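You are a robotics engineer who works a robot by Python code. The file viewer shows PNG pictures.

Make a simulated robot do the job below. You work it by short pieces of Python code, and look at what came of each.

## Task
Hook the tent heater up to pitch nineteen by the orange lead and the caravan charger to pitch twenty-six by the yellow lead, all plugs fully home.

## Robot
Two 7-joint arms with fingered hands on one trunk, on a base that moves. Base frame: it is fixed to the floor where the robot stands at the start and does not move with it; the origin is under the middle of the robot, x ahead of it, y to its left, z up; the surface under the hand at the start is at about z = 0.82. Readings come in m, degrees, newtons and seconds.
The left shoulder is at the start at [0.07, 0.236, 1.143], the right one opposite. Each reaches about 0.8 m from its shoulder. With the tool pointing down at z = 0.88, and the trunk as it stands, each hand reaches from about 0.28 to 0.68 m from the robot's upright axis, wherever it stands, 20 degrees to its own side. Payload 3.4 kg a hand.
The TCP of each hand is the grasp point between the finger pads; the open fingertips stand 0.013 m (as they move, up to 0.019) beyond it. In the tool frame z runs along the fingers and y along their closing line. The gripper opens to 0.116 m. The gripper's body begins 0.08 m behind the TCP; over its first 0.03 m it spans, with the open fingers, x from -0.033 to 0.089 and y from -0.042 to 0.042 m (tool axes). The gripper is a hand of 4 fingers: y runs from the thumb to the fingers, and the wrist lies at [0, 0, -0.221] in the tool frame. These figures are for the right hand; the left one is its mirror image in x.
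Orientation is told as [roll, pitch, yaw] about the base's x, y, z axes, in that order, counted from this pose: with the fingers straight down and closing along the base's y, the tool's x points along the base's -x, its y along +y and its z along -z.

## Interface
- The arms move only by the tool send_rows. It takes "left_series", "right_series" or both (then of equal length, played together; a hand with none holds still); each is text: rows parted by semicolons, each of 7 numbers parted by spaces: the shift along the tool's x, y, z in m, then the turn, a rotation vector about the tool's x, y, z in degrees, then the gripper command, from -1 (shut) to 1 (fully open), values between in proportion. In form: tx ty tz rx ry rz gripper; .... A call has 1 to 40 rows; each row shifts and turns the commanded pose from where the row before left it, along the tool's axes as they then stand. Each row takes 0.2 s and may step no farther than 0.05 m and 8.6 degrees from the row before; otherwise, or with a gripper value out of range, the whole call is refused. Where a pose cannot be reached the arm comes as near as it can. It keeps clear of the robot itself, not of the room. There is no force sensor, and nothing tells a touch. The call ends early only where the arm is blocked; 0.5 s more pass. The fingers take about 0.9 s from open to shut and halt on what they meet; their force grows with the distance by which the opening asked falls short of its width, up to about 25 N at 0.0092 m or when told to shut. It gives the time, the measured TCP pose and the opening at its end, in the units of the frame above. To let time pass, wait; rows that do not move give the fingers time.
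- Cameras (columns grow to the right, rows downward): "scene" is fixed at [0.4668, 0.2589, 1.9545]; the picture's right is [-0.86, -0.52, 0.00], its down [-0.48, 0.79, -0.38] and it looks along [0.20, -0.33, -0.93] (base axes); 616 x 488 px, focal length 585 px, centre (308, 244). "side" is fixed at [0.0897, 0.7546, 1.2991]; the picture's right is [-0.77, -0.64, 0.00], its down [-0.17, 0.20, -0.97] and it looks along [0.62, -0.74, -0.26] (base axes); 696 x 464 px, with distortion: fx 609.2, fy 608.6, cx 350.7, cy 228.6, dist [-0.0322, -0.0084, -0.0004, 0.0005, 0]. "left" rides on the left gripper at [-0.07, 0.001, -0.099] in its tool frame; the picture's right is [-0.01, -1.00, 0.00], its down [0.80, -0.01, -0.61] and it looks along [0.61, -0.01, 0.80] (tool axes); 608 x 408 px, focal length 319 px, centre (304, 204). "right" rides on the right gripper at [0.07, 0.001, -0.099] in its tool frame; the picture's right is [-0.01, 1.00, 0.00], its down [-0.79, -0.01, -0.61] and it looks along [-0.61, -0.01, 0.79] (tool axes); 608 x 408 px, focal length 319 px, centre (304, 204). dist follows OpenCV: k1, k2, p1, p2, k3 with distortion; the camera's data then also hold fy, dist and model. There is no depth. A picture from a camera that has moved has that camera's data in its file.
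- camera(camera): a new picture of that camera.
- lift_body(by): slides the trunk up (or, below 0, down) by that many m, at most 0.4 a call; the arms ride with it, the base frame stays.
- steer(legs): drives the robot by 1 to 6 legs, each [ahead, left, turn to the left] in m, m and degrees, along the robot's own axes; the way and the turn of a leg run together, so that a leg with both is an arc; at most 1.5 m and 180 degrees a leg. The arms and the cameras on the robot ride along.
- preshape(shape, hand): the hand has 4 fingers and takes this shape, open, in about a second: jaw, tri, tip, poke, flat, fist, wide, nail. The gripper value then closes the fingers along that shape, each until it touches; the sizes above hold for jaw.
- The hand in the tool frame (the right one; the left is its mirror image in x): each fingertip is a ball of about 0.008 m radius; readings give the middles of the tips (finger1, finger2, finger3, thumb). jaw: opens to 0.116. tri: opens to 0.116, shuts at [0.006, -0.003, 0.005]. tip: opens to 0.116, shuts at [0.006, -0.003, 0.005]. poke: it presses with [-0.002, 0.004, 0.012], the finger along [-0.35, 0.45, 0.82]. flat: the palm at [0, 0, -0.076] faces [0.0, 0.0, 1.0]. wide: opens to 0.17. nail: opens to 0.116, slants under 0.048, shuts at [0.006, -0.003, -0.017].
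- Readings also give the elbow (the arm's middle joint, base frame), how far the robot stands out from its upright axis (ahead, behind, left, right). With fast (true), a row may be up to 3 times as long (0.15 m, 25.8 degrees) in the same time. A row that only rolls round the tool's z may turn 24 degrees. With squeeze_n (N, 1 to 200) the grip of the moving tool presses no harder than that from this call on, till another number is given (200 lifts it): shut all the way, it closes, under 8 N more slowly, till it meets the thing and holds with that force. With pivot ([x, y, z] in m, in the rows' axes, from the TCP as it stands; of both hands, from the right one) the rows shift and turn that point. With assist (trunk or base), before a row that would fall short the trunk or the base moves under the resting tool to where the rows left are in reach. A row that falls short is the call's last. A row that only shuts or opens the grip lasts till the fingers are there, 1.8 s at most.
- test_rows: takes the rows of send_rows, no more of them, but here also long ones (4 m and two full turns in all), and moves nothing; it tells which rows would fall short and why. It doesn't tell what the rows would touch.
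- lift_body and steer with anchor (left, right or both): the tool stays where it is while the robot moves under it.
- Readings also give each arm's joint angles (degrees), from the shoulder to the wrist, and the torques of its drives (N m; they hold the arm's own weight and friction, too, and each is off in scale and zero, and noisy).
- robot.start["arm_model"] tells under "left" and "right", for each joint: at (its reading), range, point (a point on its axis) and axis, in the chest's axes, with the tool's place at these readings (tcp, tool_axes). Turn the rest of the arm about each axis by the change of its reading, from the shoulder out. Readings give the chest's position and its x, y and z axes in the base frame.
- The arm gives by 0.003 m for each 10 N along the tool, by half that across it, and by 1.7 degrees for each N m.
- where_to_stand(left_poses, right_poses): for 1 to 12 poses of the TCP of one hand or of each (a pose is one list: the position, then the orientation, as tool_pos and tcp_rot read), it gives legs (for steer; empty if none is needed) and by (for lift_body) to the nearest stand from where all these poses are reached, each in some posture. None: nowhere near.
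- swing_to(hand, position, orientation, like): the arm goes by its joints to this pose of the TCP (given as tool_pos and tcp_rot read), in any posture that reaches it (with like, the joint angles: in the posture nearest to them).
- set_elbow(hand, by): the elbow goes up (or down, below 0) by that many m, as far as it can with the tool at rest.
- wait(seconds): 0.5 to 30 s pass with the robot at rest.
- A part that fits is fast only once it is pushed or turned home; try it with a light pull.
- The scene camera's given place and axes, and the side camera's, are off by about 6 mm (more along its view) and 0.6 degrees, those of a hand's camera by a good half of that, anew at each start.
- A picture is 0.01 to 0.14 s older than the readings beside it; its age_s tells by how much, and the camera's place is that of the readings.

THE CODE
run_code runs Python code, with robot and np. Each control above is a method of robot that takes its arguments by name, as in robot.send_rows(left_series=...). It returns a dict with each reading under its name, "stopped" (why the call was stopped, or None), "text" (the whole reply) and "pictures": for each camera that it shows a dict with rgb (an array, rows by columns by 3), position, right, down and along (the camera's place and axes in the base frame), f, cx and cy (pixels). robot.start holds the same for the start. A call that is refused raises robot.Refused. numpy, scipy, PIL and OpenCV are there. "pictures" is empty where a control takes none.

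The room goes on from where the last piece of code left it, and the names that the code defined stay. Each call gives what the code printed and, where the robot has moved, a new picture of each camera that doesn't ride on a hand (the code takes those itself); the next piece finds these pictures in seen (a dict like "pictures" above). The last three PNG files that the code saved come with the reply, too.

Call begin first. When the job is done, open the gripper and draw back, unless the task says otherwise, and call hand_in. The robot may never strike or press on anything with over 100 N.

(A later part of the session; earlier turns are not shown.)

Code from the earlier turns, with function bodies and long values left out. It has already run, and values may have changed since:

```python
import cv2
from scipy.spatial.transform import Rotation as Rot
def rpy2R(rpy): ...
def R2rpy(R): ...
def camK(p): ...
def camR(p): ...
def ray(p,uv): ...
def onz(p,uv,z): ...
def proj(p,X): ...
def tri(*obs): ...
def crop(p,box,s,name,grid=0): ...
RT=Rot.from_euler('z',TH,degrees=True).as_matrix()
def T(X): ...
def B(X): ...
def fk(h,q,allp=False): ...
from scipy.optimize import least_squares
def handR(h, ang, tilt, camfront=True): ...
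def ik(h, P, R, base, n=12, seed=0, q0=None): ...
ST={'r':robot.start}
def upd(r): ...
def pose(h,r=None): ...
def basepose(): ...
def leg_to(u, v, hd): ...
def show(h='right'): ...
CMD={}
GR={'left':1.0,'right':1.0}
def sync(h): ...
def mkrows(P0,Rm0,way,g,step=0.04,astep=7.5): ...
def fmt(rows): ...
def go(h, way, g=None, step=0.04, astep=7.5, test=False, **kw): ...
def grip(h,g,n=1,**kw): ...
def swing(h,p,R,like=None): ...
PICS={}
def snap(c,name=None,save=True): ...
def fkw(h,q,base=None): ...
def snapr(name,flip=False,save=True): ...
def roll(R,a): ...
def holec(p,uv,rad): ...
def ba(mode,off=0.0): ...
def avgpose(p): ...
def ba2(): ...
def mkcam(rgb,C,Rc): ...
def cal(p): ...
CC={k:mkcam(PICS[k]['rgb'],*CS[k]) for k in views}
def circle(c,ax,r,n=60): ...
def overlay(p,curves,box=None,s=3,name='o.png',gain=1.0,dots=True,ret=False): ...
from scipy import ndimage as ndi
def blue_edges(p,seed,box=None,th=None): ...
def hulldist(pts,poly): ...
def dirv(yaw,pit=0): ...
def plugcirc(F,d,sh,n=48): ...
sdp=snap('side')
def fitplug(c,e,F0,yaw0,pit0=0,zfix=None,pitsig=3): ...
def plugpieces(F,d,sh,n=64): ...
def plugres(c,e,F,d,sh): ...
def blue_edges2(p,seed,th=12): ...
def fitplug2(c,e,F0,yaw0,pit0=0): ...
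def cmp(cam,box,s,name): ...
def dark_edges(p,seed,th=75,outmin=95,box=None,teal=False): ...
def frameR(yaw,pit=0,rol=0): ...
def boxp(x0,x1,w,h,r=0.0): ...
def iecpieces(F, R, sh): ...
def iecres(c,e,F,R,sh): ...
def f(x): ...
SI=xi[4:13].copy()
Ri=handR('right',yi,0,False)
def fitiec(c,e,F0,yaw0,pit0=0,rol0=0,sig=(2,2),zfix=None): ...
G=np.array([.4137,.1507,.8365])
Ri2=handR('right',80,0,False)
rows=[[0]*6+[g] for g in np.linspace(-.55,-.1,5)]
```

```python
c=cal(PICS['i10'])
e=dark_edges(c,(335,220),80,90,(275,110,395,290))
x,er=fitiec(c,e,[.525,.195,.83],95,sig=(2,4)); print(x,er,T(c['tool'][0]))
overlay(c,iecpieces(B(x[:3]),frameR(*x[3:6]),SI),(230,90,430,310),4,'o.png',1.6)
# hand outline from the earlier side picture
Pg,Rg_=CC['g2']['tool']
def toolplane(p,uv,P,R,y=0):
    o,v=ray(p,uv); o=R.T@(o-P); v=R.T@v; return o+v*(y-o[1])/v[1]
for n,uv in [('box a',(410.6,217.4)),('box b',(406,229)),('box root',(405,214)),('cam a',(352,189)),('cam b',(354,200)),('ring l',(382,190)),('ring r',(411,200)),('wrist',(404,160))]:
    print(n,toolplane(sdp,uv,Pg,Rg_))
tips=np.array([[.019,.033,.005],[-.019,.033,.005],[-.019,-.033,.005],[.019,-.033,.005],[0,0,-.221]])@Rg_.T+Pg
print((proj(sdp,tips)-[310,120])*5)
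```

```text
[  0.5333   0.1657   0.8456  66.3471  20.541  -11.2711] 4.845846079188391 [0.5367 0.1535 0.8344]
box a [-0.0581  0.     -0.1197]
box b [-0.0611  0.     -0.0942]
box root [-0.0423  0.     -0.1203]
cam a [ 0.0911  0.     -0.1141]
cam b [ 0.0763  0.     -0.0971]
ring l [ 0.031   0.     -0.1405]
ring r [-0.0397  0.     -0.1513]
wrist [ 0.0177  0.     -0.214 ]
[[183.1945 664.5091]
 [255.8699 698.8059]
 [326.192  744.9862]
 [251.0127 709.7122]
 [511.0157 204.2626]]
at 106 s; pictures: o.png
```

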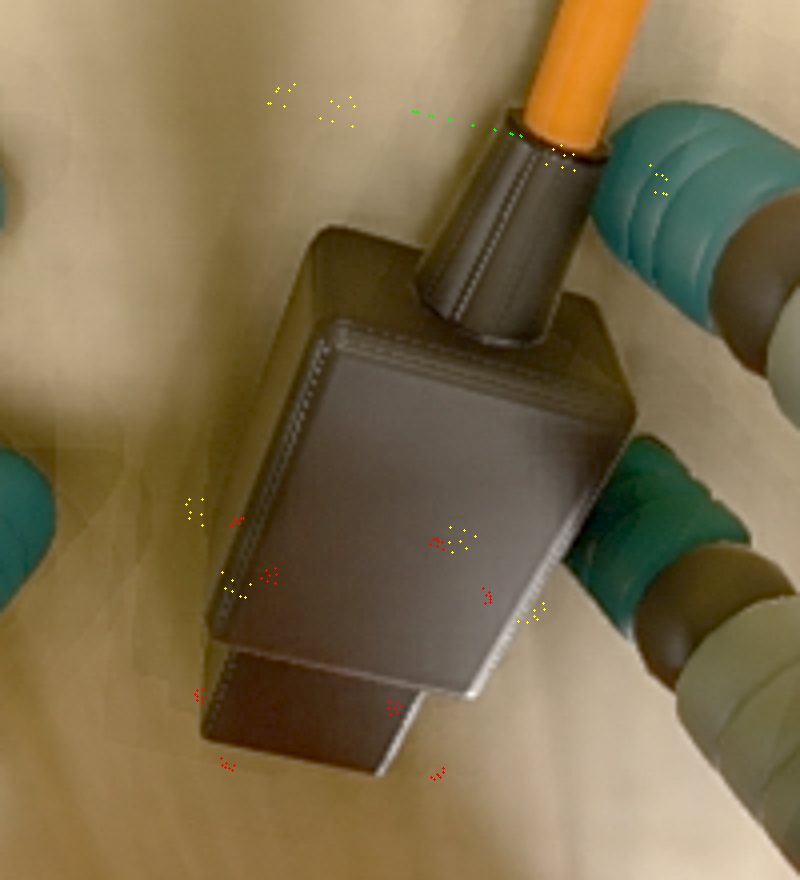

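```python
SI=np.array([.042,.031,.021,.018,.0228,.0145,.0185,.0055,.0043])
def iec_pts(sh):
    L,W,H,nl,nw,nh,bl,b0,b1=sh; r=.0008
    return dict(rr=[-L+r,-W/2+r,H/2-r],rl=[-L+r,W/2-r,H/2-r],fr=[-r,-W/2+r,H/2-r],fl=[-r,W/2-r,H/2-r],nr=[nl,-nw/2,nh/2],nl=[nl,nw/2,nh/2],brr=[-L+r,-W/2+r,-H/2+r],brl=[-L+r,W/2-r,-H/2+r],end=[-L-bl,0,0])
def pnp_iec(c,obs,x0,w=(0,0,0)):
    P=iec_pts(SI); M=np.array([P[k] for k in obs]); uv=np.array(list(obs.values()),float)
    def f(x): return np.r_[(proj(c,B(x[:3])+M@frameR(*x[3:6]).T)-uv).ravel(),w[0]*(x[2]-x0[2])*1000,w[1]*(x[4]-x0[4]),w[2]*(x[5]-x0[5])]
    s=least_squares(f,np.array(x0,float),x_scale=[.001]*3+[1]*3); return s.x,np.sqrt((s.fun**2).mean())
def sil_samples(c,pieces,ds=3.):
    hs=[]
    for P in pieces:
        q=proj(c,P); h=q[cv2.convexHull(q.astype(np.float32),returnPoints=False)[:,0]]; hs.append(h)
    pts=[];ns=[]
    for i,h in enumerate(hs):
        cen=h.mean(0); a=h; b=np.roll(h,-1,0); L=np.linalg.norm(b-a,axis=1); cum=np.r_[0,np.cumsum(L)]
        t=np.arange(0,cum[-1],ds); j=np.searchsorted(cum,t,side='right')-1
        e=(b-a)[j]/L[j,None]; p=a[j]+e*(t-cum[j])[:,None]; n=np.c_[e[:,1],-e[:,0]]; n*=np.sign(((p-cen)*n).sum(1))[:,None]
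        ok=np.ones(len(p),bool)
        for k,h2 in enumerate(hs):
            if k!=i: ok&=hulldist(p,h2)>1.5
        pts.append(p[ok]);ns.append(n[ok])
    return np.vstack(pts),np.vstack(ns)
def edge_search(c,pts,ns,rng=3.,ming=6):
    a=c['rgb'].astype(float); t=np.arange(-rng-1,rng+1.01,.25); out=[]
    H,W=a.shape[:2]
    for p,n in zip(pts,ns):
        tg=np.array([-n[1],n[0]]); prof=0
        if not(3<p[0]<W-4 and 3<p[1]<H-4): continue
        for o in(-1,0,1):
            q=p+np.outer(t,n)+o*tg
            prof=prof+np.array([ndi.map_coordinates(a[...,i],[q[:,1],q[:,0]],order=1,mode='nearest') for i in range(3)])/3
        g=np.linalg.norm(prof[:,4:]-prof[:,:-4],axis=0); g=ndi.gaussian_filter1d(g,1); tt=t[2:-2]; i=np.argmax(g)
        if g[i]>ming and 0<i<len(g)-1: out.append(p+n*tt[i])
    return np.array(out)
def refine_iec(c,x0,w=(0,0,0),prior=None,rngs=(3,2)):
    x=np.array(x0,float); pr=x.copy() if prior is None else np.array(prior,float)
    for rng in rngs:
        e=edge_search(c,*sil_samples(c,iecpieces(B(x[:3]),frameR(*x[3:6]),SI)),rng)
        def f(x): return np.r_[iecres(c,e,B(x[:3]),frameR(*x[3:6]),SI),w[0]*(x[2]-pr[2])*1000,w[1]*(x[4]-pr[4]),w[2]*(x[5]-pr[5])]
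        s=least_squares(f,x,loss='soft_l1',f_scale=.5,x_scale=[.001]*3+[1]*3); x=s.x
    return x,np.median(np.abs(s.fun[:-3])),e
cp=lambda u,v,box=(230,90),s=4: ((u+.5)/s-.5+box[0],(v+.5)/s-.5+box[1])
x,er=pnp_iec(c,dict(rr=cp(337,328),rl=cp(632,415),fr=cp(212,637),fl=cp(473,693),nr=cp(203,737),nl=cp(380,773),brr=cp(325,230)),[.525,.195,.83,95,0,0]); print(x,er)
x,er,e=refine_iec(c,x); print(x,er,len(e))
overlay(c,iecpieces(B(x[:3]),frameR(*x[3:6]),SI),(230,90,430,310),4,'o.png',1.6)
# refit the sizes with gradient edges on the earlier views
CC['i7']=cal(PICS['i7']);CC['i6']=cal(PICS['i6'])
ks=['i1','i3','i4','i6','i7']; EI={}
for k in ks:
    xx,er,EI[k]=refine_iec(CC[k],[.423,.1512,.8295,5,0,0],(0,3,3),rngs=(5,3,2)); print(k,xx,er)
def f(x):
    res=[iecres(CC[k],EI[k],B(x[:3]+x[13+3*i:16+3*i]),frameR(x[3]),x[4:13]) for i,k in enumerate(ks)]
    return np.r_[np.concatenate(res),x[13:]/.0008*1.5]
s=least_squares(f,np.r_[.423,.1512,.8295,5,SI,np.zeros(15)],loss='soft_l1',f_scale=.5,x_scale=[.001]*3+[1]+[.001]*24); print(s.x[:13],s.x[13:].reshape(-1,3)*1000)
```

```text
[ 0.5381  0.1875  0.8275 61.8651  0.0253 -0.4791] 0.5552248295932394
[ 0.5384  0.1852  0.8301 62.0877 -0.8649 -0.9331] 0.5309862998357175 129
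i1 [ 0.4227  0.1515  0.8267  4.915  -0.0894 -0.0219] 0.5142010612540275
i3 [0.4243 0.1516 0.8285 4.8197 0.0281 0.0597] 0.2313731628734672
i4 [ 0.4228  0.151   0.8287  4.5778 -0.3452  0.1055] 0.28661226187733746
i6 [ 0.4231  0.151   0.8296  4.6292 -0.4999 -0.0287] 0.3910395085673173
i7 [ 0.4237  0.1516  0.8284  4.6309 -0.0555  0.0539] 0.3533997825839492
[0.4226 0.1512 0.8293 4.7257 0.0416 0.0311 0.0204 0.0184 0.0225 0.0138 0.0183 0.0057 0.0038] [[-0.162   0.1893 -1.1352]
 [ 1.3557 -0.0493  0.0274]
 [-0.5407 -0.1738  0.0952]
 [-0.1248 -0.239   0.8948]
 [ 0.4465  0.3769 -0.1245]]
at 106 s; pictures: o.png
```

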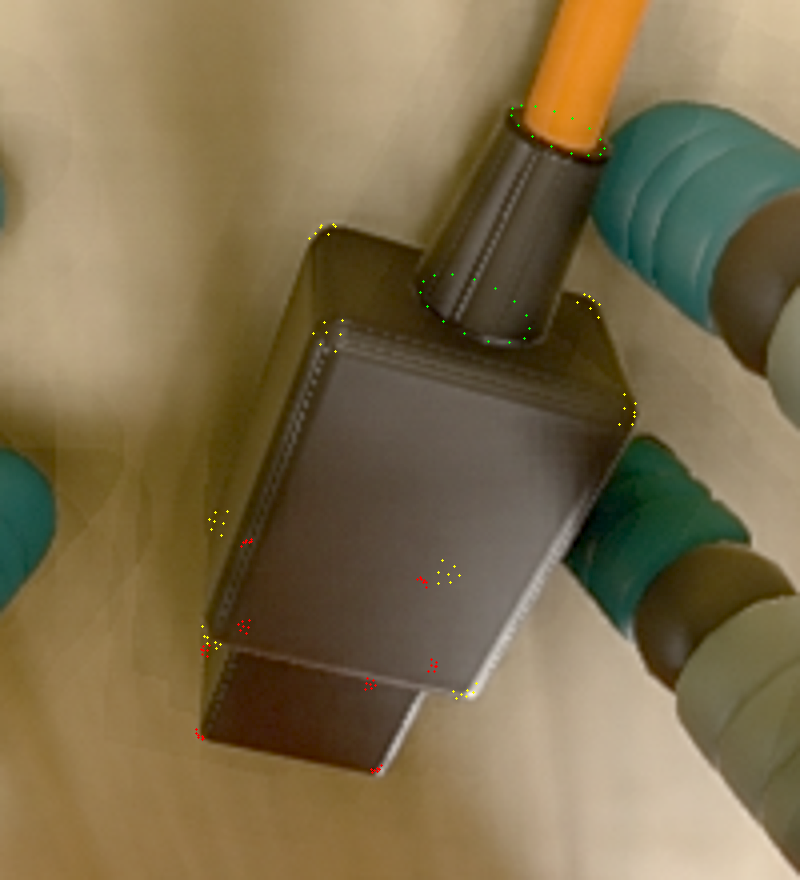

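```python
SI=np.array([.0416,.0311,.0206,.0183,.0225,.014,.0183,.0057,.004])
P0=T(CMD['right'][0]); print(P0)
Ri3=handR('right',78,11,False)
G=P0+.001*T(dirv(80)); G[2]=.8385
go('right',[(G,Ri3)],step=.003,astep=3); snapr('i11',save=False); show()
grip('right',-.25,1);grip('right',-.4,1); grip('right',-1,2,squeeze_n=20); snapr('i12'); show()
c=cal(PICS['i12']); x,er,e=refine_iec(c,[.542,.188,.8295,78,0,0],(0,.3,.3),rngs=(8,5,3,2)); print(x,er)
overlay(c,iecpieces(B(x[:3]),frameR(*x[3:6]),SI),(210,90,410,310),4,'o.png',1.6)
```

```text
[0.535  0.155  0.8355]
err mm [ 0.5 -1.6 -0.4] deg [-0.18 -0.36 -0.28]
right T [0.5357 0.1543 0.8381] z [ 0.047  0.183 -0.982] x [-0.208 -0.96  -0.189] open 0.0518 q [83.5, 50.3, -95.2, 85.9, -86.3, 71.2, 47.1] elbow [ 0.271 -0.041  1.116] base [-0.001  0.379  0.7  ] chest z 1.1392 t 107.5
opening 0.0441 [[0.0187, 0.0312, 0.0048], [-0.0186, 0.031, 0.005], [-0.0192, -0.031, 0.0057], [0.0187, -0.0286, 0.0039]]
opening 0.0338 [[0.0185, 0.0237, 0.0059], [-0.0189, 0.0244, 0.0051], [-0.0191, -0.0257, 0.0043], [0.0194, -0.0249, 0.0054]]
opening 0.006 [[0.019, 0.0119, 0.0059], [-0.0197, 0.0207, 0.0044], [-0.0194, -0.0215, 0.0046], [0.0178, -0.0078, 0.0057]]
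right T [0.5356 0.1548 0.8395] z [ 0.043  0.181 -0.983] x [-0.211 -0.96  -0.186] open 0.006 q [83.5, 50.2, -95.2, 85.7, -86.2, 71.3, 47.1] elbow [ 0.271 -0.041  1.116] base [-0.001  0.379  0.7  ] chest z 1.1392 t 111.8
[ 0.5457  0.1895  0.8289 72.8085  5.9978  0.2403] 0.8161910621513471
at 112 s; pictures: scene, side, i12.png, o.png
```

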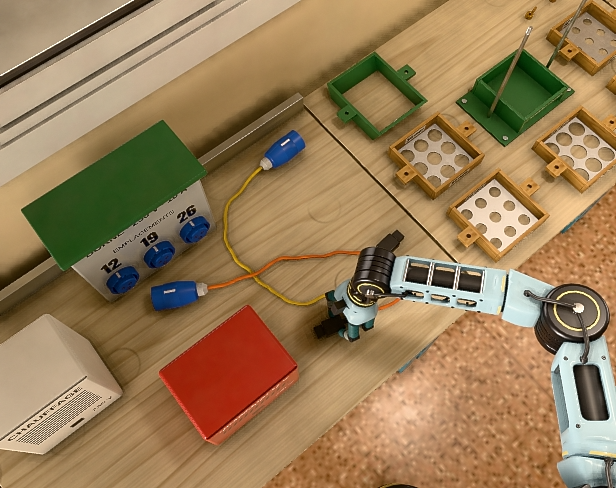

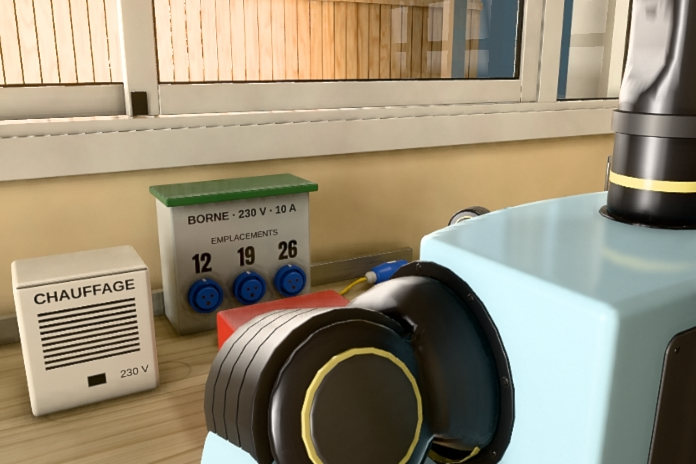

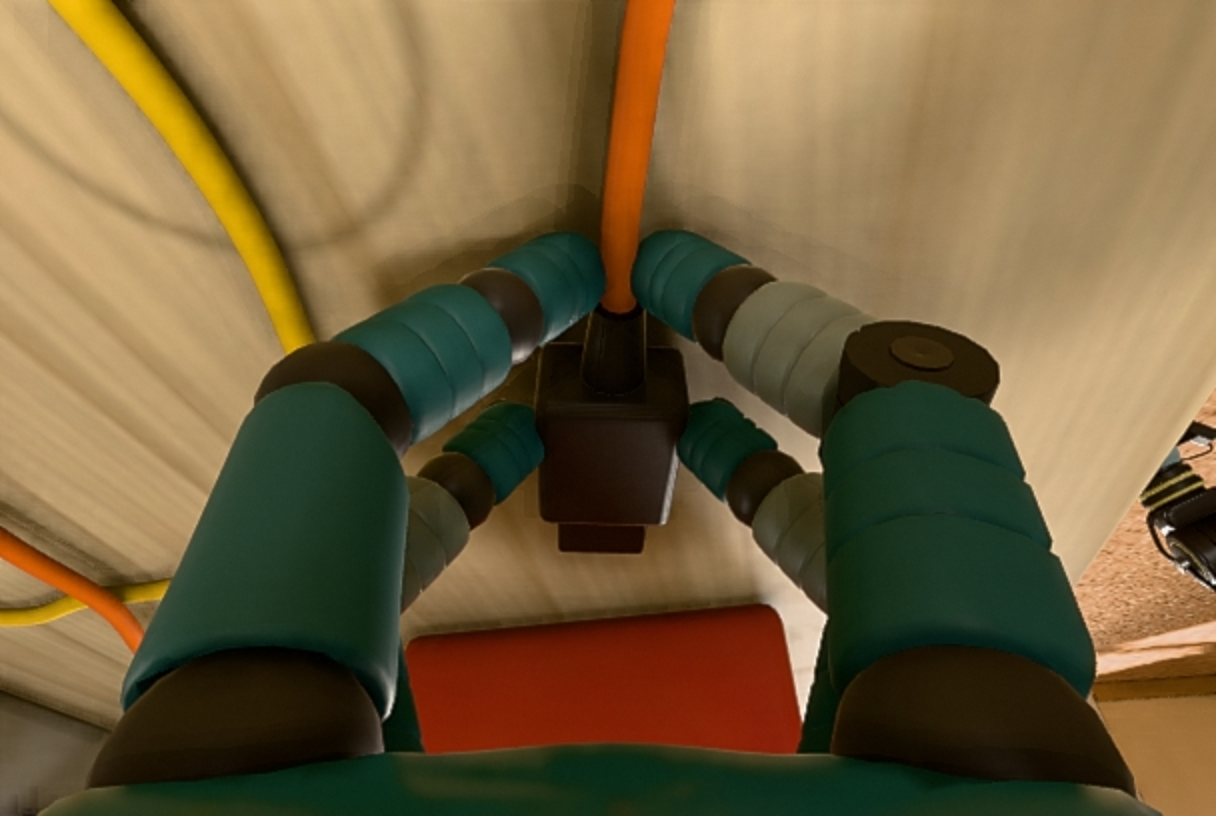

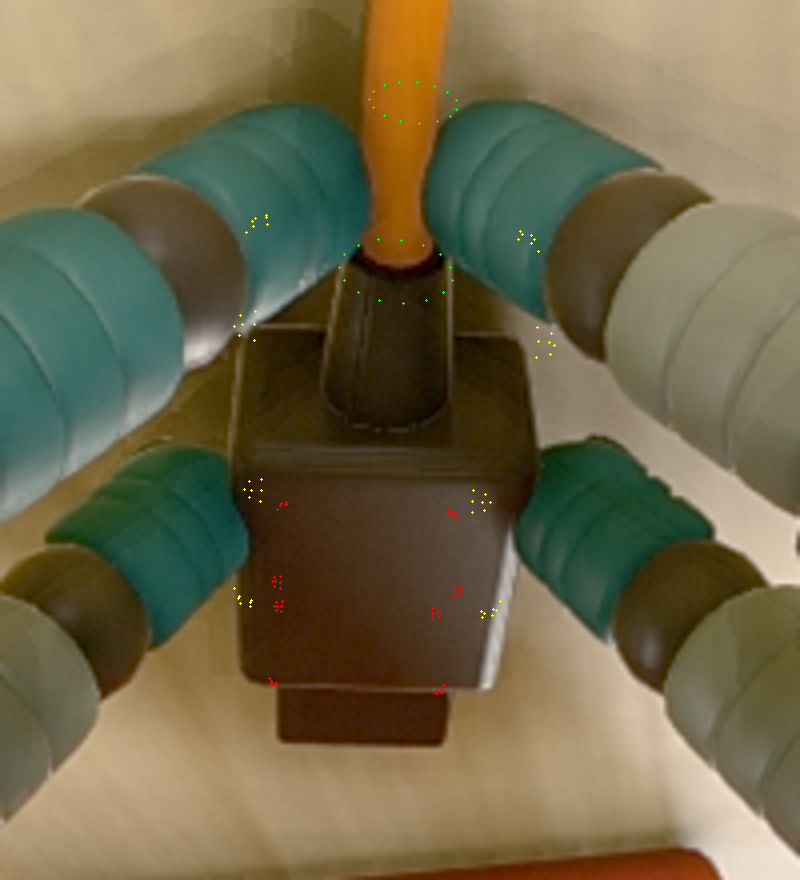

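```python
bx=(210,90)
x,er=pnp_iec(c,dict(rr=cp(237,462,bx),rl=cp(535,470,bx),fr=cp(243,682,bx),fl=cp(490,690,bx),nr=cp(279,742,bx),nl=cp(443,745,bx),brr=cp(243,328,bx),brl=cp(522,338,bx)),[.545,.205,.83,75,0,0]); print(x,er)
x,er,e=refine_iec(c,x,rngs=(2,2)); print(x,er)
def inhand(c,x):
    P,R=c['tool']; return R.T@(B(x[:3])-P),R.T@frameR(*x[3:6])
def fromhand(c,ih):
    P,R=c['tool']; a=Rot.from_matrix(RT.T@R@ih[1]).as_euler('ZYX',degrees=True); return np.r_[T(P+R@ih[0]),a[0],-a[1],a[2]]
IH=inhand(c,x); print(IH[0])
go('right',[(G+[0,0,.03],Ri3)],step=.01); snapr('i13',save=False)
c=cal(PICS['i13']); x0=fromhand(c,IH); x,er,e=refine_iec(c,x0,rngs=(4,2,2)); print(x0,x,er)
overlay(c,iecpieces(B(x[:3]),frameR(*x[3:6]),SI),(210,90,410,310),4,'o.png',1.6)
```

```text
[ 0.5478  0.1988  0.8324 74.2918 -0.065  -0.3858] 0.404118337142942
[ 0.5482  0.2006  0.8316 74.1075  1.8214  0.2471] 0.30038347064436266
[-0.0458 -0.0016  0.0163]
err mm [-0.8 -2.6 -1.2] deg [-0.08 -0.38 -0.18]
[ 0.5462  0.1997  0.8597 74.2665  1.9936  0.1786] [ 0.546   0.1995  0.8593 74.4777  1.5507  0.109 ] 0.24817084451501614
at 113 s; pictures: scene, side, o.png
```

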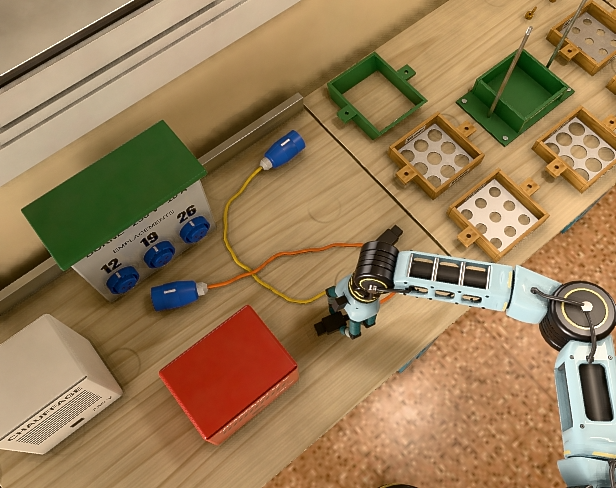

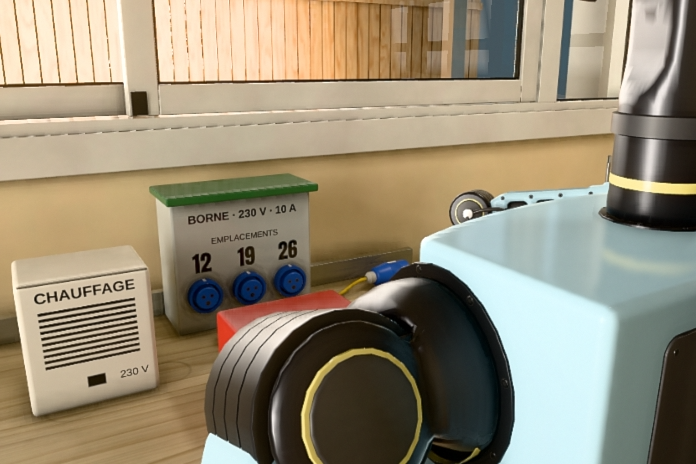

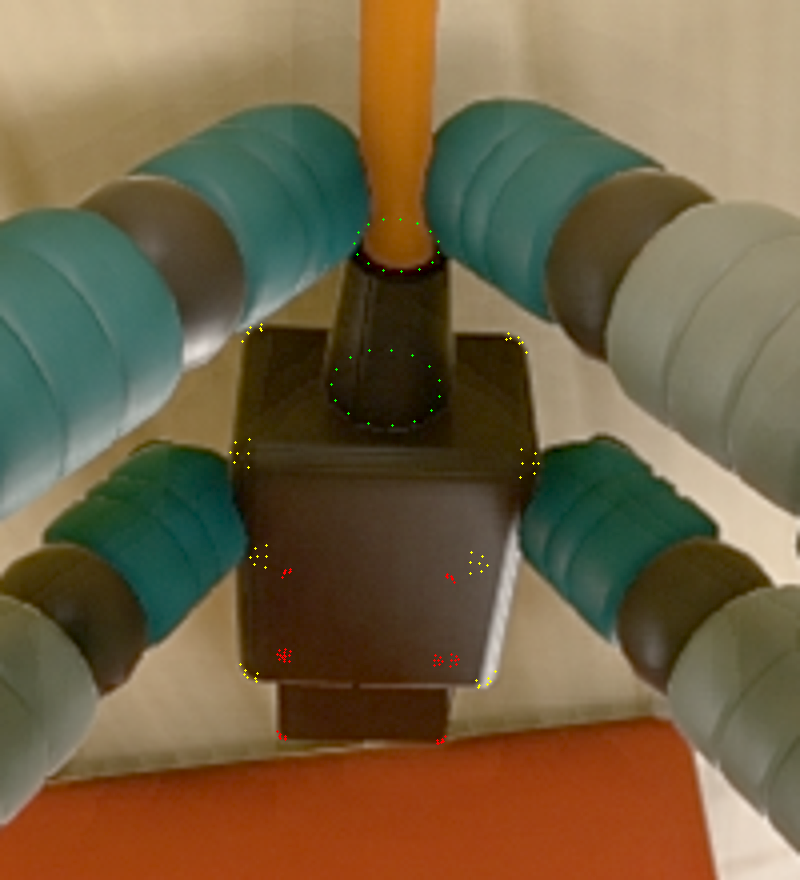

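```python
IH=inhand(c,x)
q=np.array(ST['r']['right_joint angles'])
for bs in [(.08,.62,10,1.14),(.10,.72,10,1.14),(.10,.74,0,1.14),(.10,.78,15,1.14)]:
    print(bs)
    print('  now',ik('right',B([.535,.155,.87]),Ri3,bs,n=1,q0=q))
    for p_,a in [([.55,.45,1.02],40),([.60,.66,.87],4),([.645,.66,.87],4)]:
        print('  ',ik('right',B(p_),handR('right',a,11,False),bs,n=1,q0=q+[0,0,0,0,0,0,70]))
```

```text
(0.08, 0.62, 10, 1.14)
  now [(46.0, array([ 28., 101., -47.,  91., -68.,  69.,  10.]), array([0.24, 0.13, 1.18]))]
   [(25.0, array([107.,  69., -91., 119., -81.,  90., 110.]), array([0.35, 0.18, 1.18]))]
   [(8.0, array([  85.,   22.,  -93.,   88., -105.,   82.,  164.]), array([0.46, 0.37, 1.12]))]
   [(17.0, array([  86.,   18.,  -95.,   75., -102.,   79.,  155.]), array([0.46, 0.39, 1.12]))]
(0.1, 0.72, 10, 1.14)
  now [(42.0, array([ 26., 101., -50.,  71., -61.,  73., -10.]), array([0.26, 0.23, 1.17]))]
   [(20.0, array([ 84.,  88., -66., 121., -81.,  95.,  95.]), array([0.29, 0.24, 1.15]))]
   [(11.0, array([  81.,   43.,  -89.,  108., -108.,   84.,  161.]), array([0.45, 0.37, 1.11]))]
   [(18.0, array([  84.,   39.,  -91.,   96., -105.,   80.,  154.]), array([0.46, 0.39, 1.11]))]
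(0.1, 0.74, 0, 1.14)
  now [(30.0, array([ 74.,  77., -80.,  58., -79.,  85.,  -9.]), array([0.25, 0.24, 1.12]))]
   [(24.0, array([105.,  72., -89., 112., -80.,  91.,  90.]), array([0.27, 0.25, 1.17]))]
   [(17.0, array([  85.,   31.,  -93.,   98., -105.,   80.,  155.]), array([0.42, 0.39, 1.12]))]
   [(25.0, array([  86.,   26.,  -95.,   85., -102.,   77.,  147.]), array([0.43, 0.41, 1.12]))]
(0.1, 0.78, 15, 1.14)
  now [(38.0, array([ 21.,  99., -54.,  49., -51.,  77., -27.]), array([0.3 , 0.31, 1.17]))]
   [(24.0, array([ 44., 117., -38., 120., -66.,  78.,  76.]), array([0.23, 0.31, 1.23]))]
   [(16.0, array([  74.,   63.,  -82.,  118., -109.,   83.,  156.]), array([0.42, 0.38, 1.1 ]))]
   [(22.0, array([  78.,   59.,  -85.,  107., -107.,   81.,  150.]), array([0.44, 0.4 , 1.11]))]
at 113 s; pictures: none, as the robot has not moved
```

```python
way=[([.54,.17,.95],Ri3),([.545,.21,1.02],handR('right',70,11,False)),([.55,.32,1.04],handR('right',60,11,False))]
print(go('right',way,test=True))
go('right',way,step=.02,astep=5); show(); snapr('i14')
```

```text
every row is in reach
right fingertips at the last pose, as now bent (base frame): [[0.605, 0.11, 1.03], [0.627, 0.141, 1.039], [0.654, 0.108, 1.039], [0.618, 0.095, 1.03]]
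err mm [-0.7 -1.7 -3. ] deg [-0.  -0.  -0.1]
right T [0.5493 0.3183 1.037 ] z [ 0.096  0.165 -0.982] x [-0.492 -0.849 -0.191] open 0.0058 q [104.6, 25.4, -90.0, 76.9, -77.2, 88.1, 83.2] elbow [0.323 0.059 1.203] base [-0.001  0.379  0.7  ] chest z 1.1366 t 117.7
at 118 s; pictures: scene, side, i14.png
```

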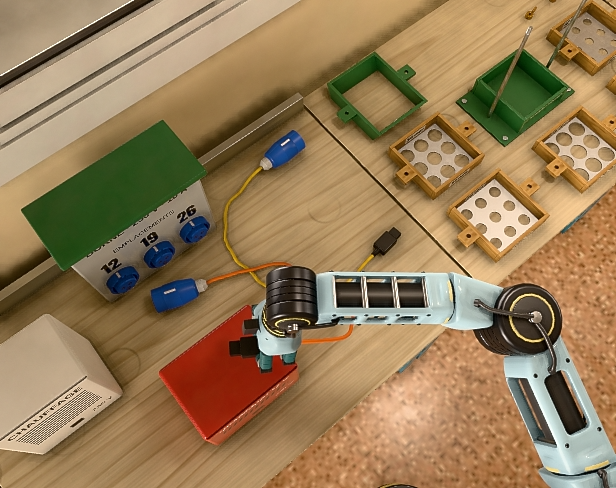

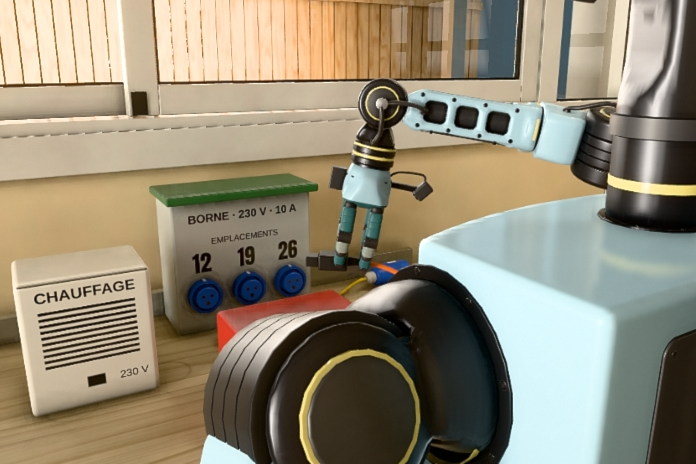

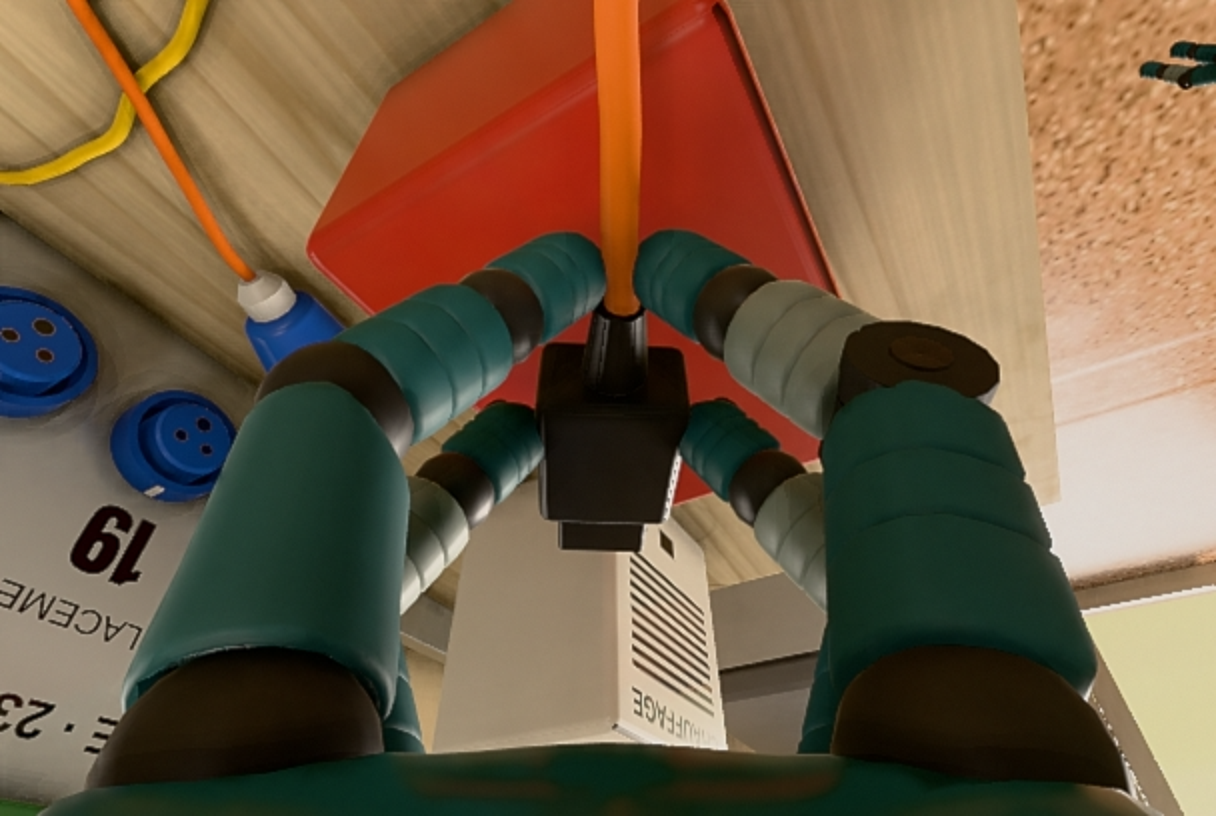

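```python
L=leg_to(0.10,.72,2); L=[L[0]]; print(L)
r=upd(robot.steer(legs=L,anchor='right')); sync('right');sync('left');show();show('left')
```

```text
[[0.10474417850367652, 0.3393683071037143, 0.0]]
right T [0.5475 0.3124 1.0379] z [ 0.094  0.17  -0.981] x [-0.492 -0.849 -0.194] open 0.0057 q [105.1, 81.0, -86.2, 96.6, -77.7, 100.1, 49.2] elbow [0.24  0.217 1.157] base [0.098 0.717 0.5  ] chest z 1.1376 t 125.2
left T [0.2018 1.0595 0.3909] z [ 0.317 -0.247 -0.916] x [ 0.938 -0.064  0.342] open 0.1158 q [-21.3, 22.3, -16.6, 33.6, -46.4, 25.5, -22.4] elbow [0.097 1.046 0.891] base [0.098 0.717 0.5  ] chest z 1.1376 t 125.2
at 125 s; pictures: scene, side
```

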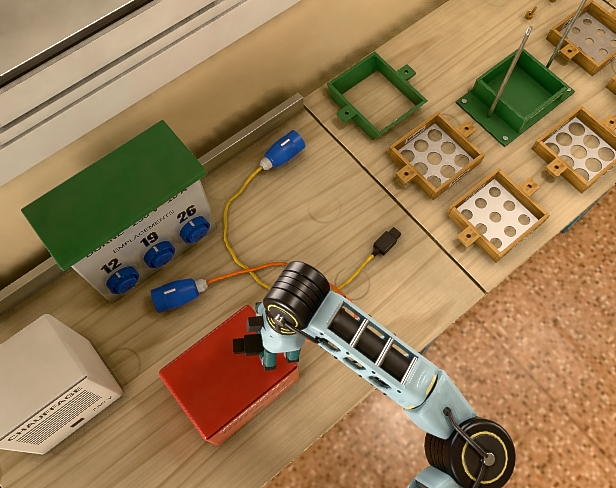

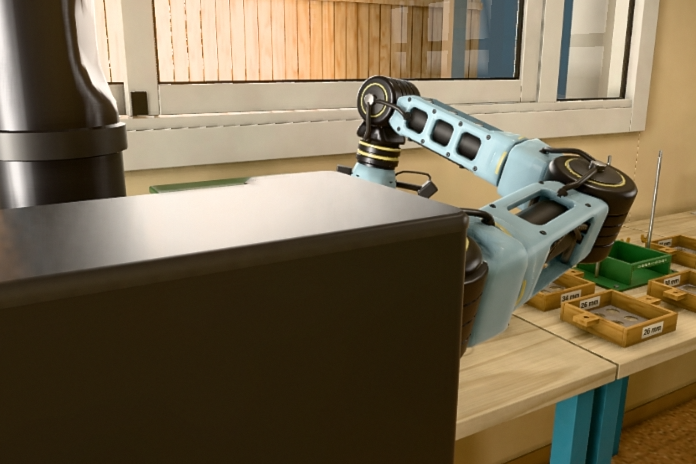

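```python
way=[([.56,.45,1.04],handR('right',40,11,False)),([.57,.58,1.02],handR('right',15,11,False))]
print(go('right',way,test=True))
go('right',way,step=.02,astep=5); show(); snapr('h1')
```

```text
every row is in reach
right fingertips at the last pose, as now bent (base frame): [[0.719, 0.364, 1.01], [0.756, 0.37, 1.019], [0.752, 0.327, 1.019], [0.718, 0.345, 1.01]]
err mm [3.3 1.5 0.1] deg [-0.23 -0.27  0.04]
right T [0.5733 0.5815 1.0201] z [ 0.189  0.046 -0.981] x [-0.947 -0.256 -0.194] open 0.0059 q [105.1, 45.5, -89.5, 109.1, -84.9, 90.1, 139.5] elbow [0.378 0.309 1.193] base [0.097 0.716 0.5  ] chest z 1.1367 t 128.6
at 129 s; pictures: scene, side, h1.png
```

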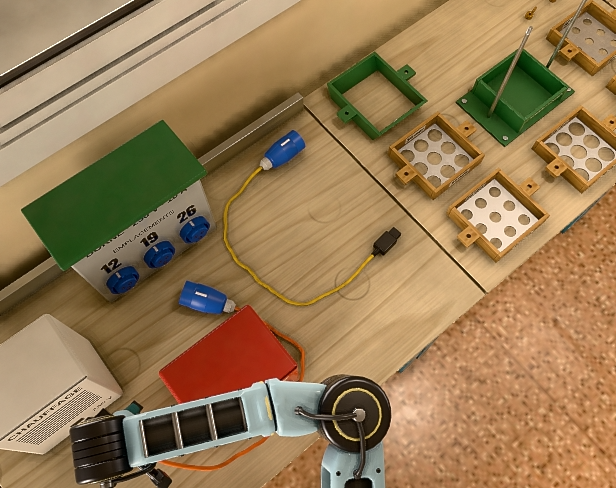

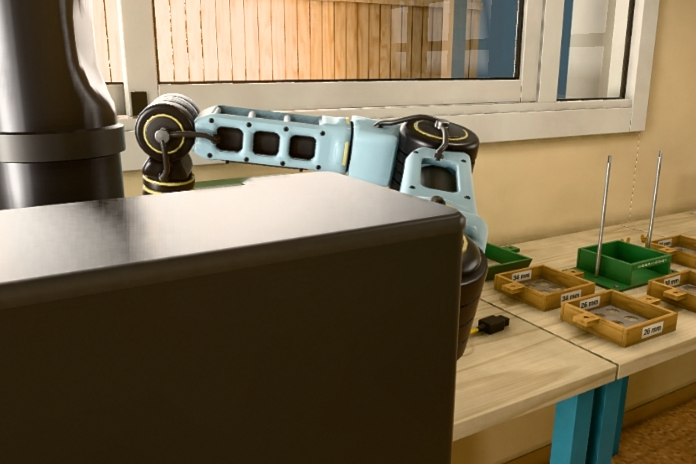

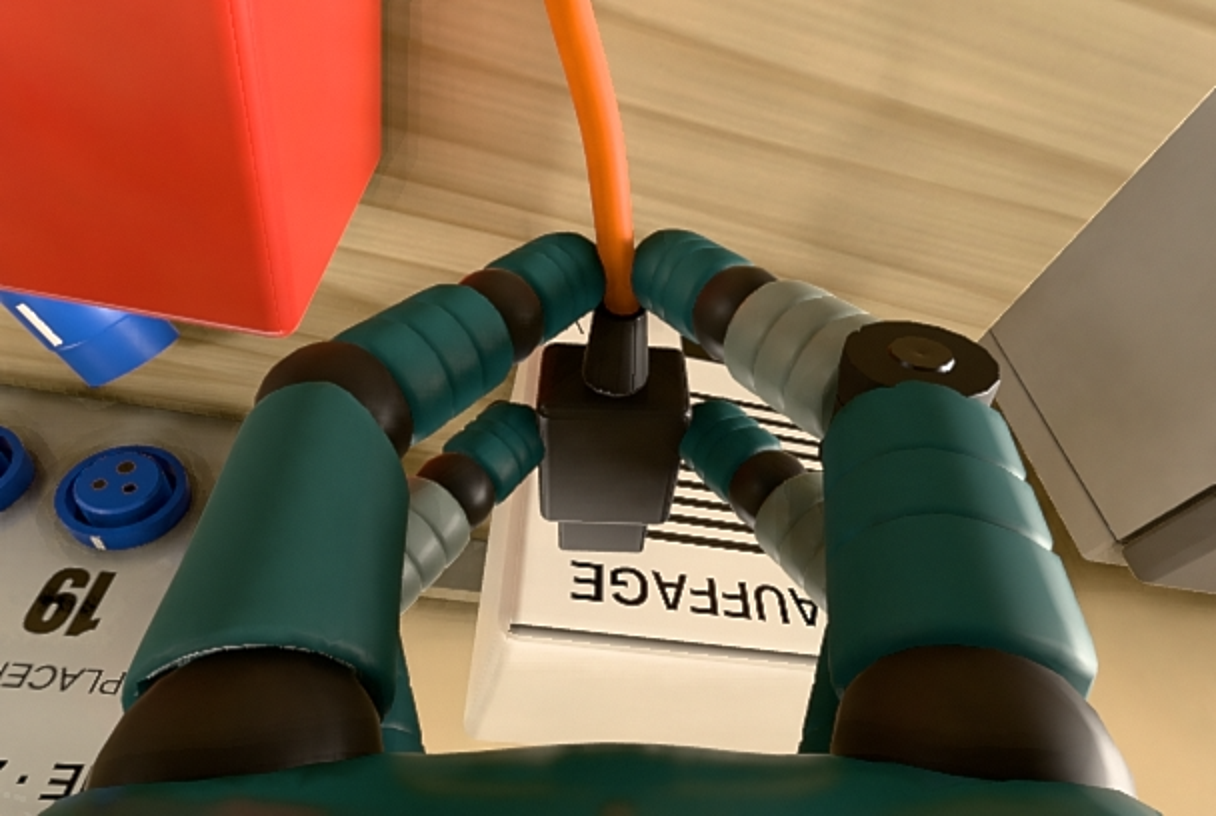

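```python
go('right',[([.58,.50,1.04],handR('right',15,11,False))],step=.02)
r=upd(robot.lift_body(by=0.18)); sync('right'); show()
way=[([.68,.47,1.22],handR('right',5,11,False))]
print(go('right',way,test=True))
go('right',way,step=.02,astep=5); show(); snapr('h2')
```

```text
err mm [ 2.6  0.4 -1. ] deg [-0.14 -0.24  0.06]
right T [0.5827 0.5004 1.2183] z [ 0.188  0.047 -0.981] x [-0.947 -0.256 -0.194] open 0.0055 q [107.0, 57.1, -88.9, 107.9, -83.2, 92.9, 126.9] elbow [0.339 0.269 1.37 ] base [0.097 0.716 0.5  ] chest z 1.3174 t 134.1
every row is in reach
right fingertips at the last pose, as now bent (base frame): [[0.785, 0.226, 1.211], [0.823, 0.226, 1.22], [0.812, 0.185, 1.221], [0.781, 0.207, 1.212]]
err mm [ 0.4 -0.1  0.8] deg [-0.12  0.29 -0.12]
right T [0.6804 0.4699 1.2208] z [ 0.185  0.014 -0.983] x [-0.979 -0.084 -0.186] open 0.0055 q [104.7, 44.6, -90.0, 79.3, -87.2, 92.7, 120.8] elbow [0.383 0.313 1.372] base [0.097 0.716 0.5  ] chest z 1.3175 t 136.1
at 136 s; pictures: scene, side, h2.png
```

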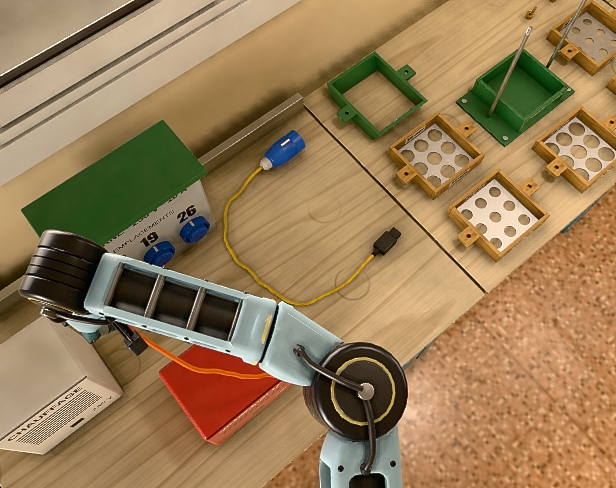

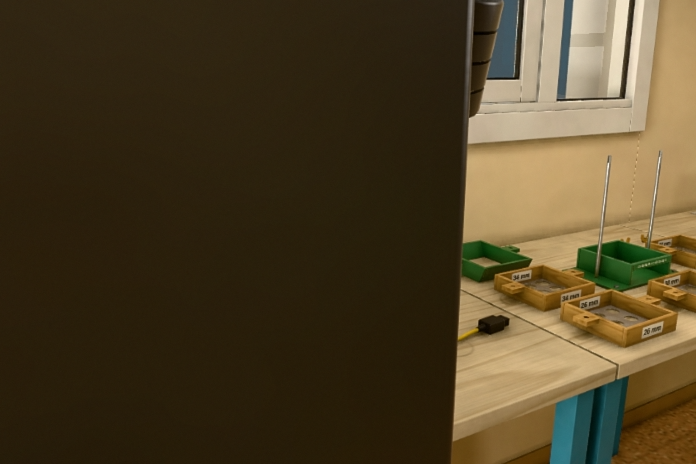

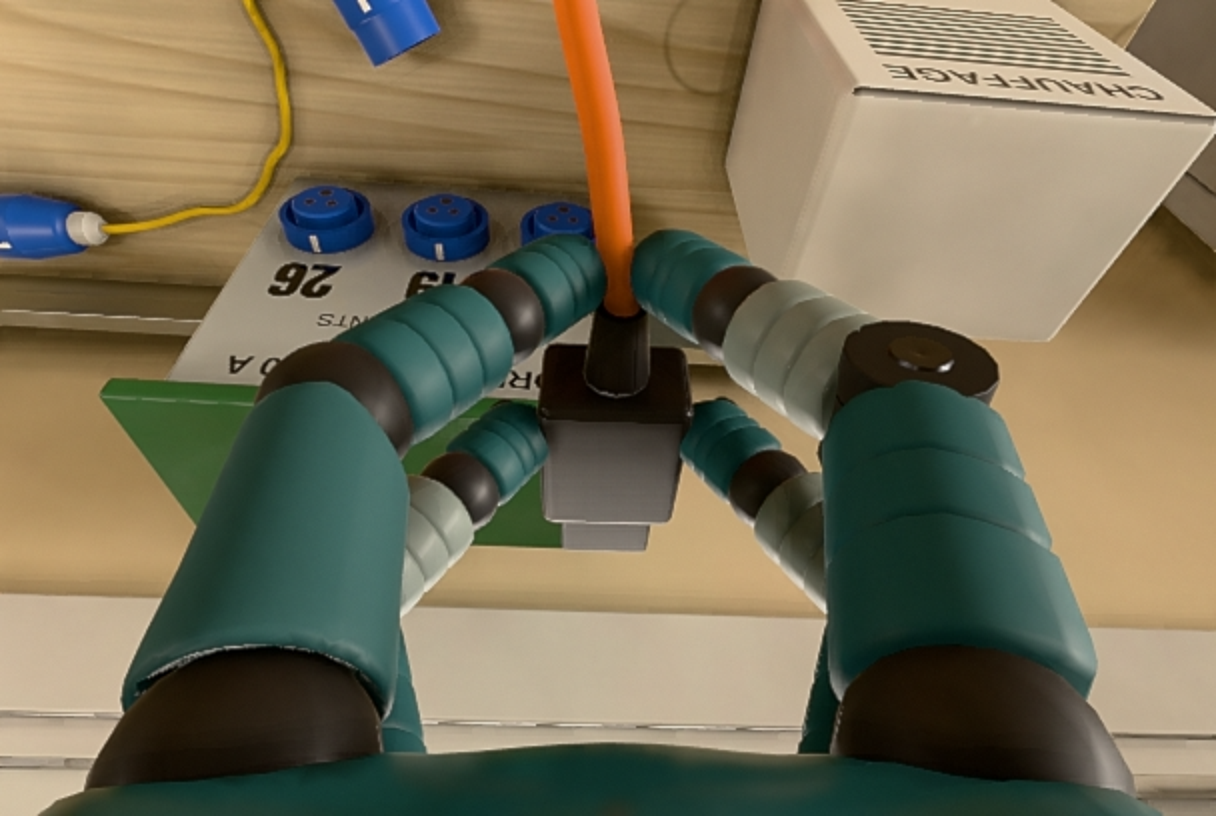

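```python
way=[([.69,.60,1.24],handR('right',0,11,False))]
print(go('right',way,test=True))
go('right',way,step=.015,astep=5); show()
r=upd(robot.set_elbow(hand='right',by=-0.15)); show()
p=snap('scene'); crop(p,(60,220,380,470),4,'a.png',20)
```

```text
every row is in reach
right fingertips at the last pose, as now bent (base frame): [[0.841, 0.345, 1.231], [0.879, 0.342, 1.24], [0.865, 0.303, 1.24], [0.835, 0.327, 1.231]]
err mm [-0.6  0.5  2.1] deg [ 0.1  -0.   -0.38]
right T [0.6894 0.6005 1.2421] z [ 0.191  0.    -0.982] x [-0.982  0.007 -0.191] open 0.0054 q [107.0, 23.9, -90.5, 69.5, -85.7, 93.7, 136.6] elbow [0.421 0.401 1.393] base [0.097 0.716 0.5  ] chest z 1.3169 t 138.4
right T [0.69   0.6004 1.242 ] z [ 0.184 -0.001 -0.983] x [-0.983  0.005 -0.184] open 0.0054 q [84.0, 15.9, -50.7, 68.8, -120.2, 114.2, 131.5] elbow [0.441 0.432 1.309] base [0.097 0.716 0.5  ] chest z 1.3184 t 139.8
at 140 s; pictures: scene, side, a.png
```

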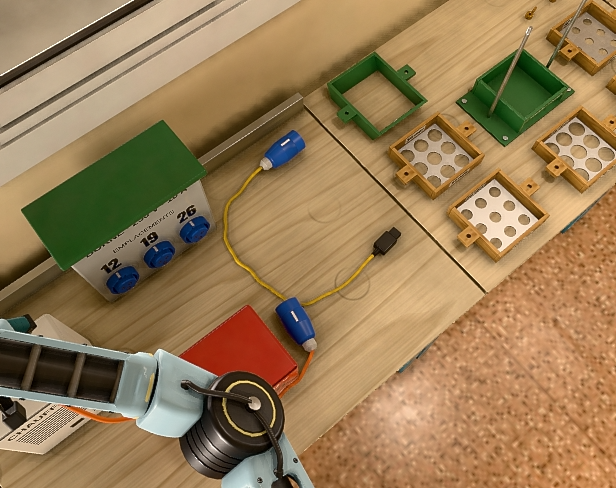

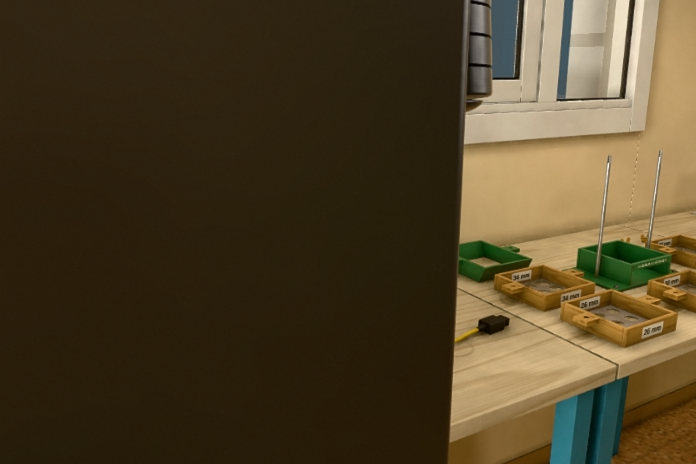

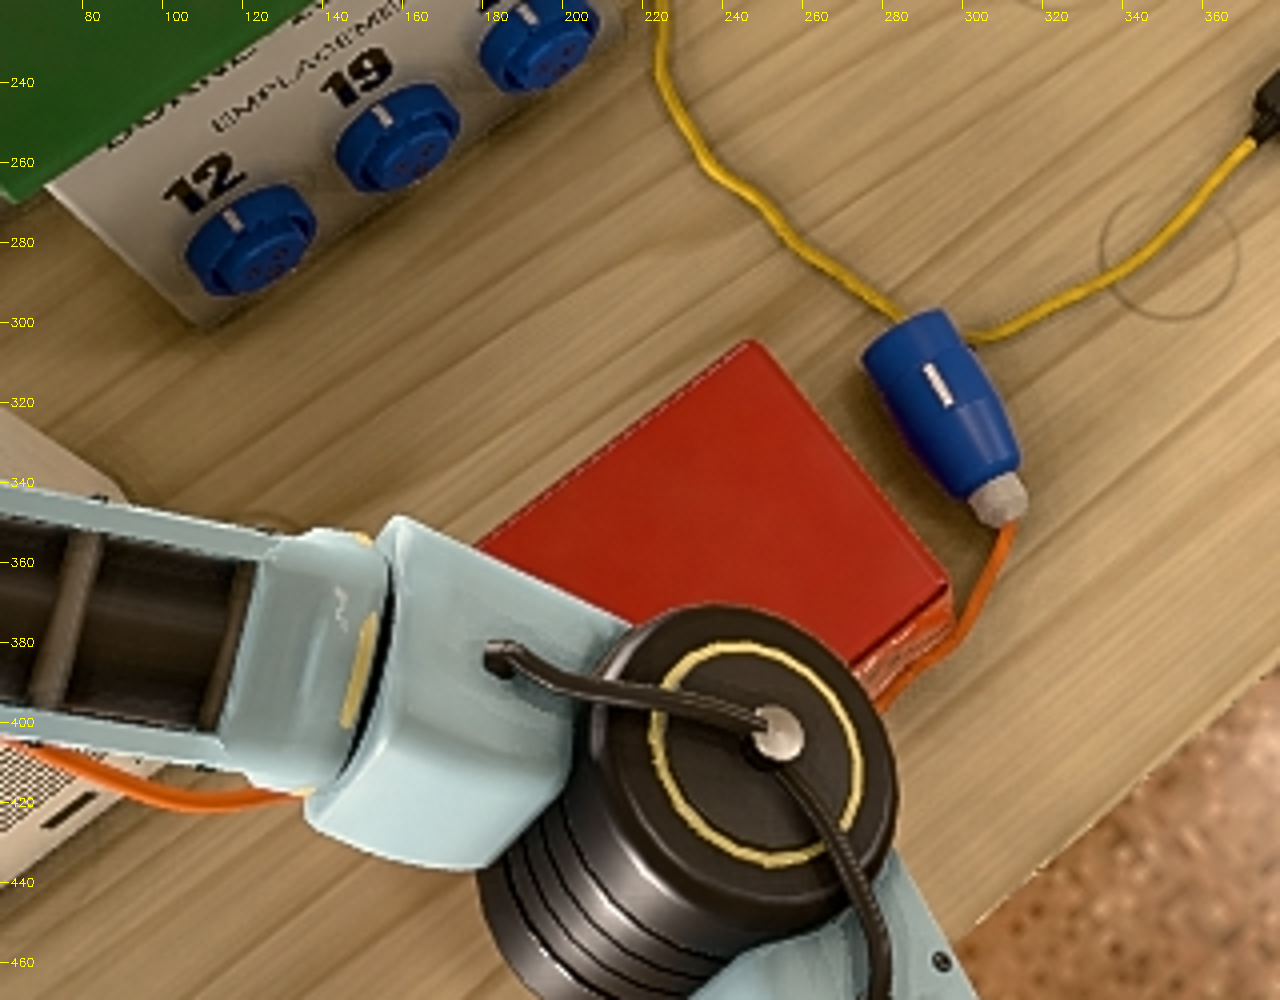

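```python
r=upd(robot.set_elbow(hand='right',by=0.05))
Rh=handR('right',3.5,11,False)
go('right',[([.58,.62,1.22],Rh)],step=.02)
r=upd(robot.lift_body(by=-0.16)); sync('right'); show()
go('right',[([.595,.64,.99],Rh)],step=.02); show(); snapr('h3')
go('right',[([.57,.66,.87],Rh)],step=.02); show(); snapr('h4')
```

```text
err mm [-0.1  1.4  1.3] deg [-0.2  -0.01 -0.44]
right T [0.5796 0.6231 1.0627] z [ 0.189  0.007 -0.982] x [-0.981 -0.053 -0.189] open 0.0051 q [95.4, 33.7, -74.8, 101.8, -92.0, 102.5, 154.8] elbow [0.415 0.356 1.19 ] base [0.097 0.716 0.5  ] chest z 1.1583 t 145.1
err mm [-0.5  0.6  0.4] deg [-0.   0.   0.1]
right T [0.5945 0.6406 0.9904] z [ 0.19   0.012 -0.982] x [-0.98  -0.062 -0.191] open 0.0057 q [88.8, 31.6, -79.8, 100.8, -99.3, 95.0, 154.9] elbow [0.421 0.366 1.16 ] base [0.097 0.716 0.5  ] chest z 1.1583 t 146.5
err mm [-1.4 -0.1 -2. ] deg [-0.01  0.1   0.1 ]
right T [0.5686 0.6599 0.868 ] z [ 0.189  0.012 -0.982] x [-0.98  -0.062 -0.189] open 0.0057 q [77.1, 30.2, -88.2, 103.7, -112.4, 84.4, 161.3] elbow [0.418 0.375 1.104] base [0.097 0.716 0.5  ] chest z 1.1583 t 148.7
at 149 s; pictures: scene, side, h3.png, h4.png
```

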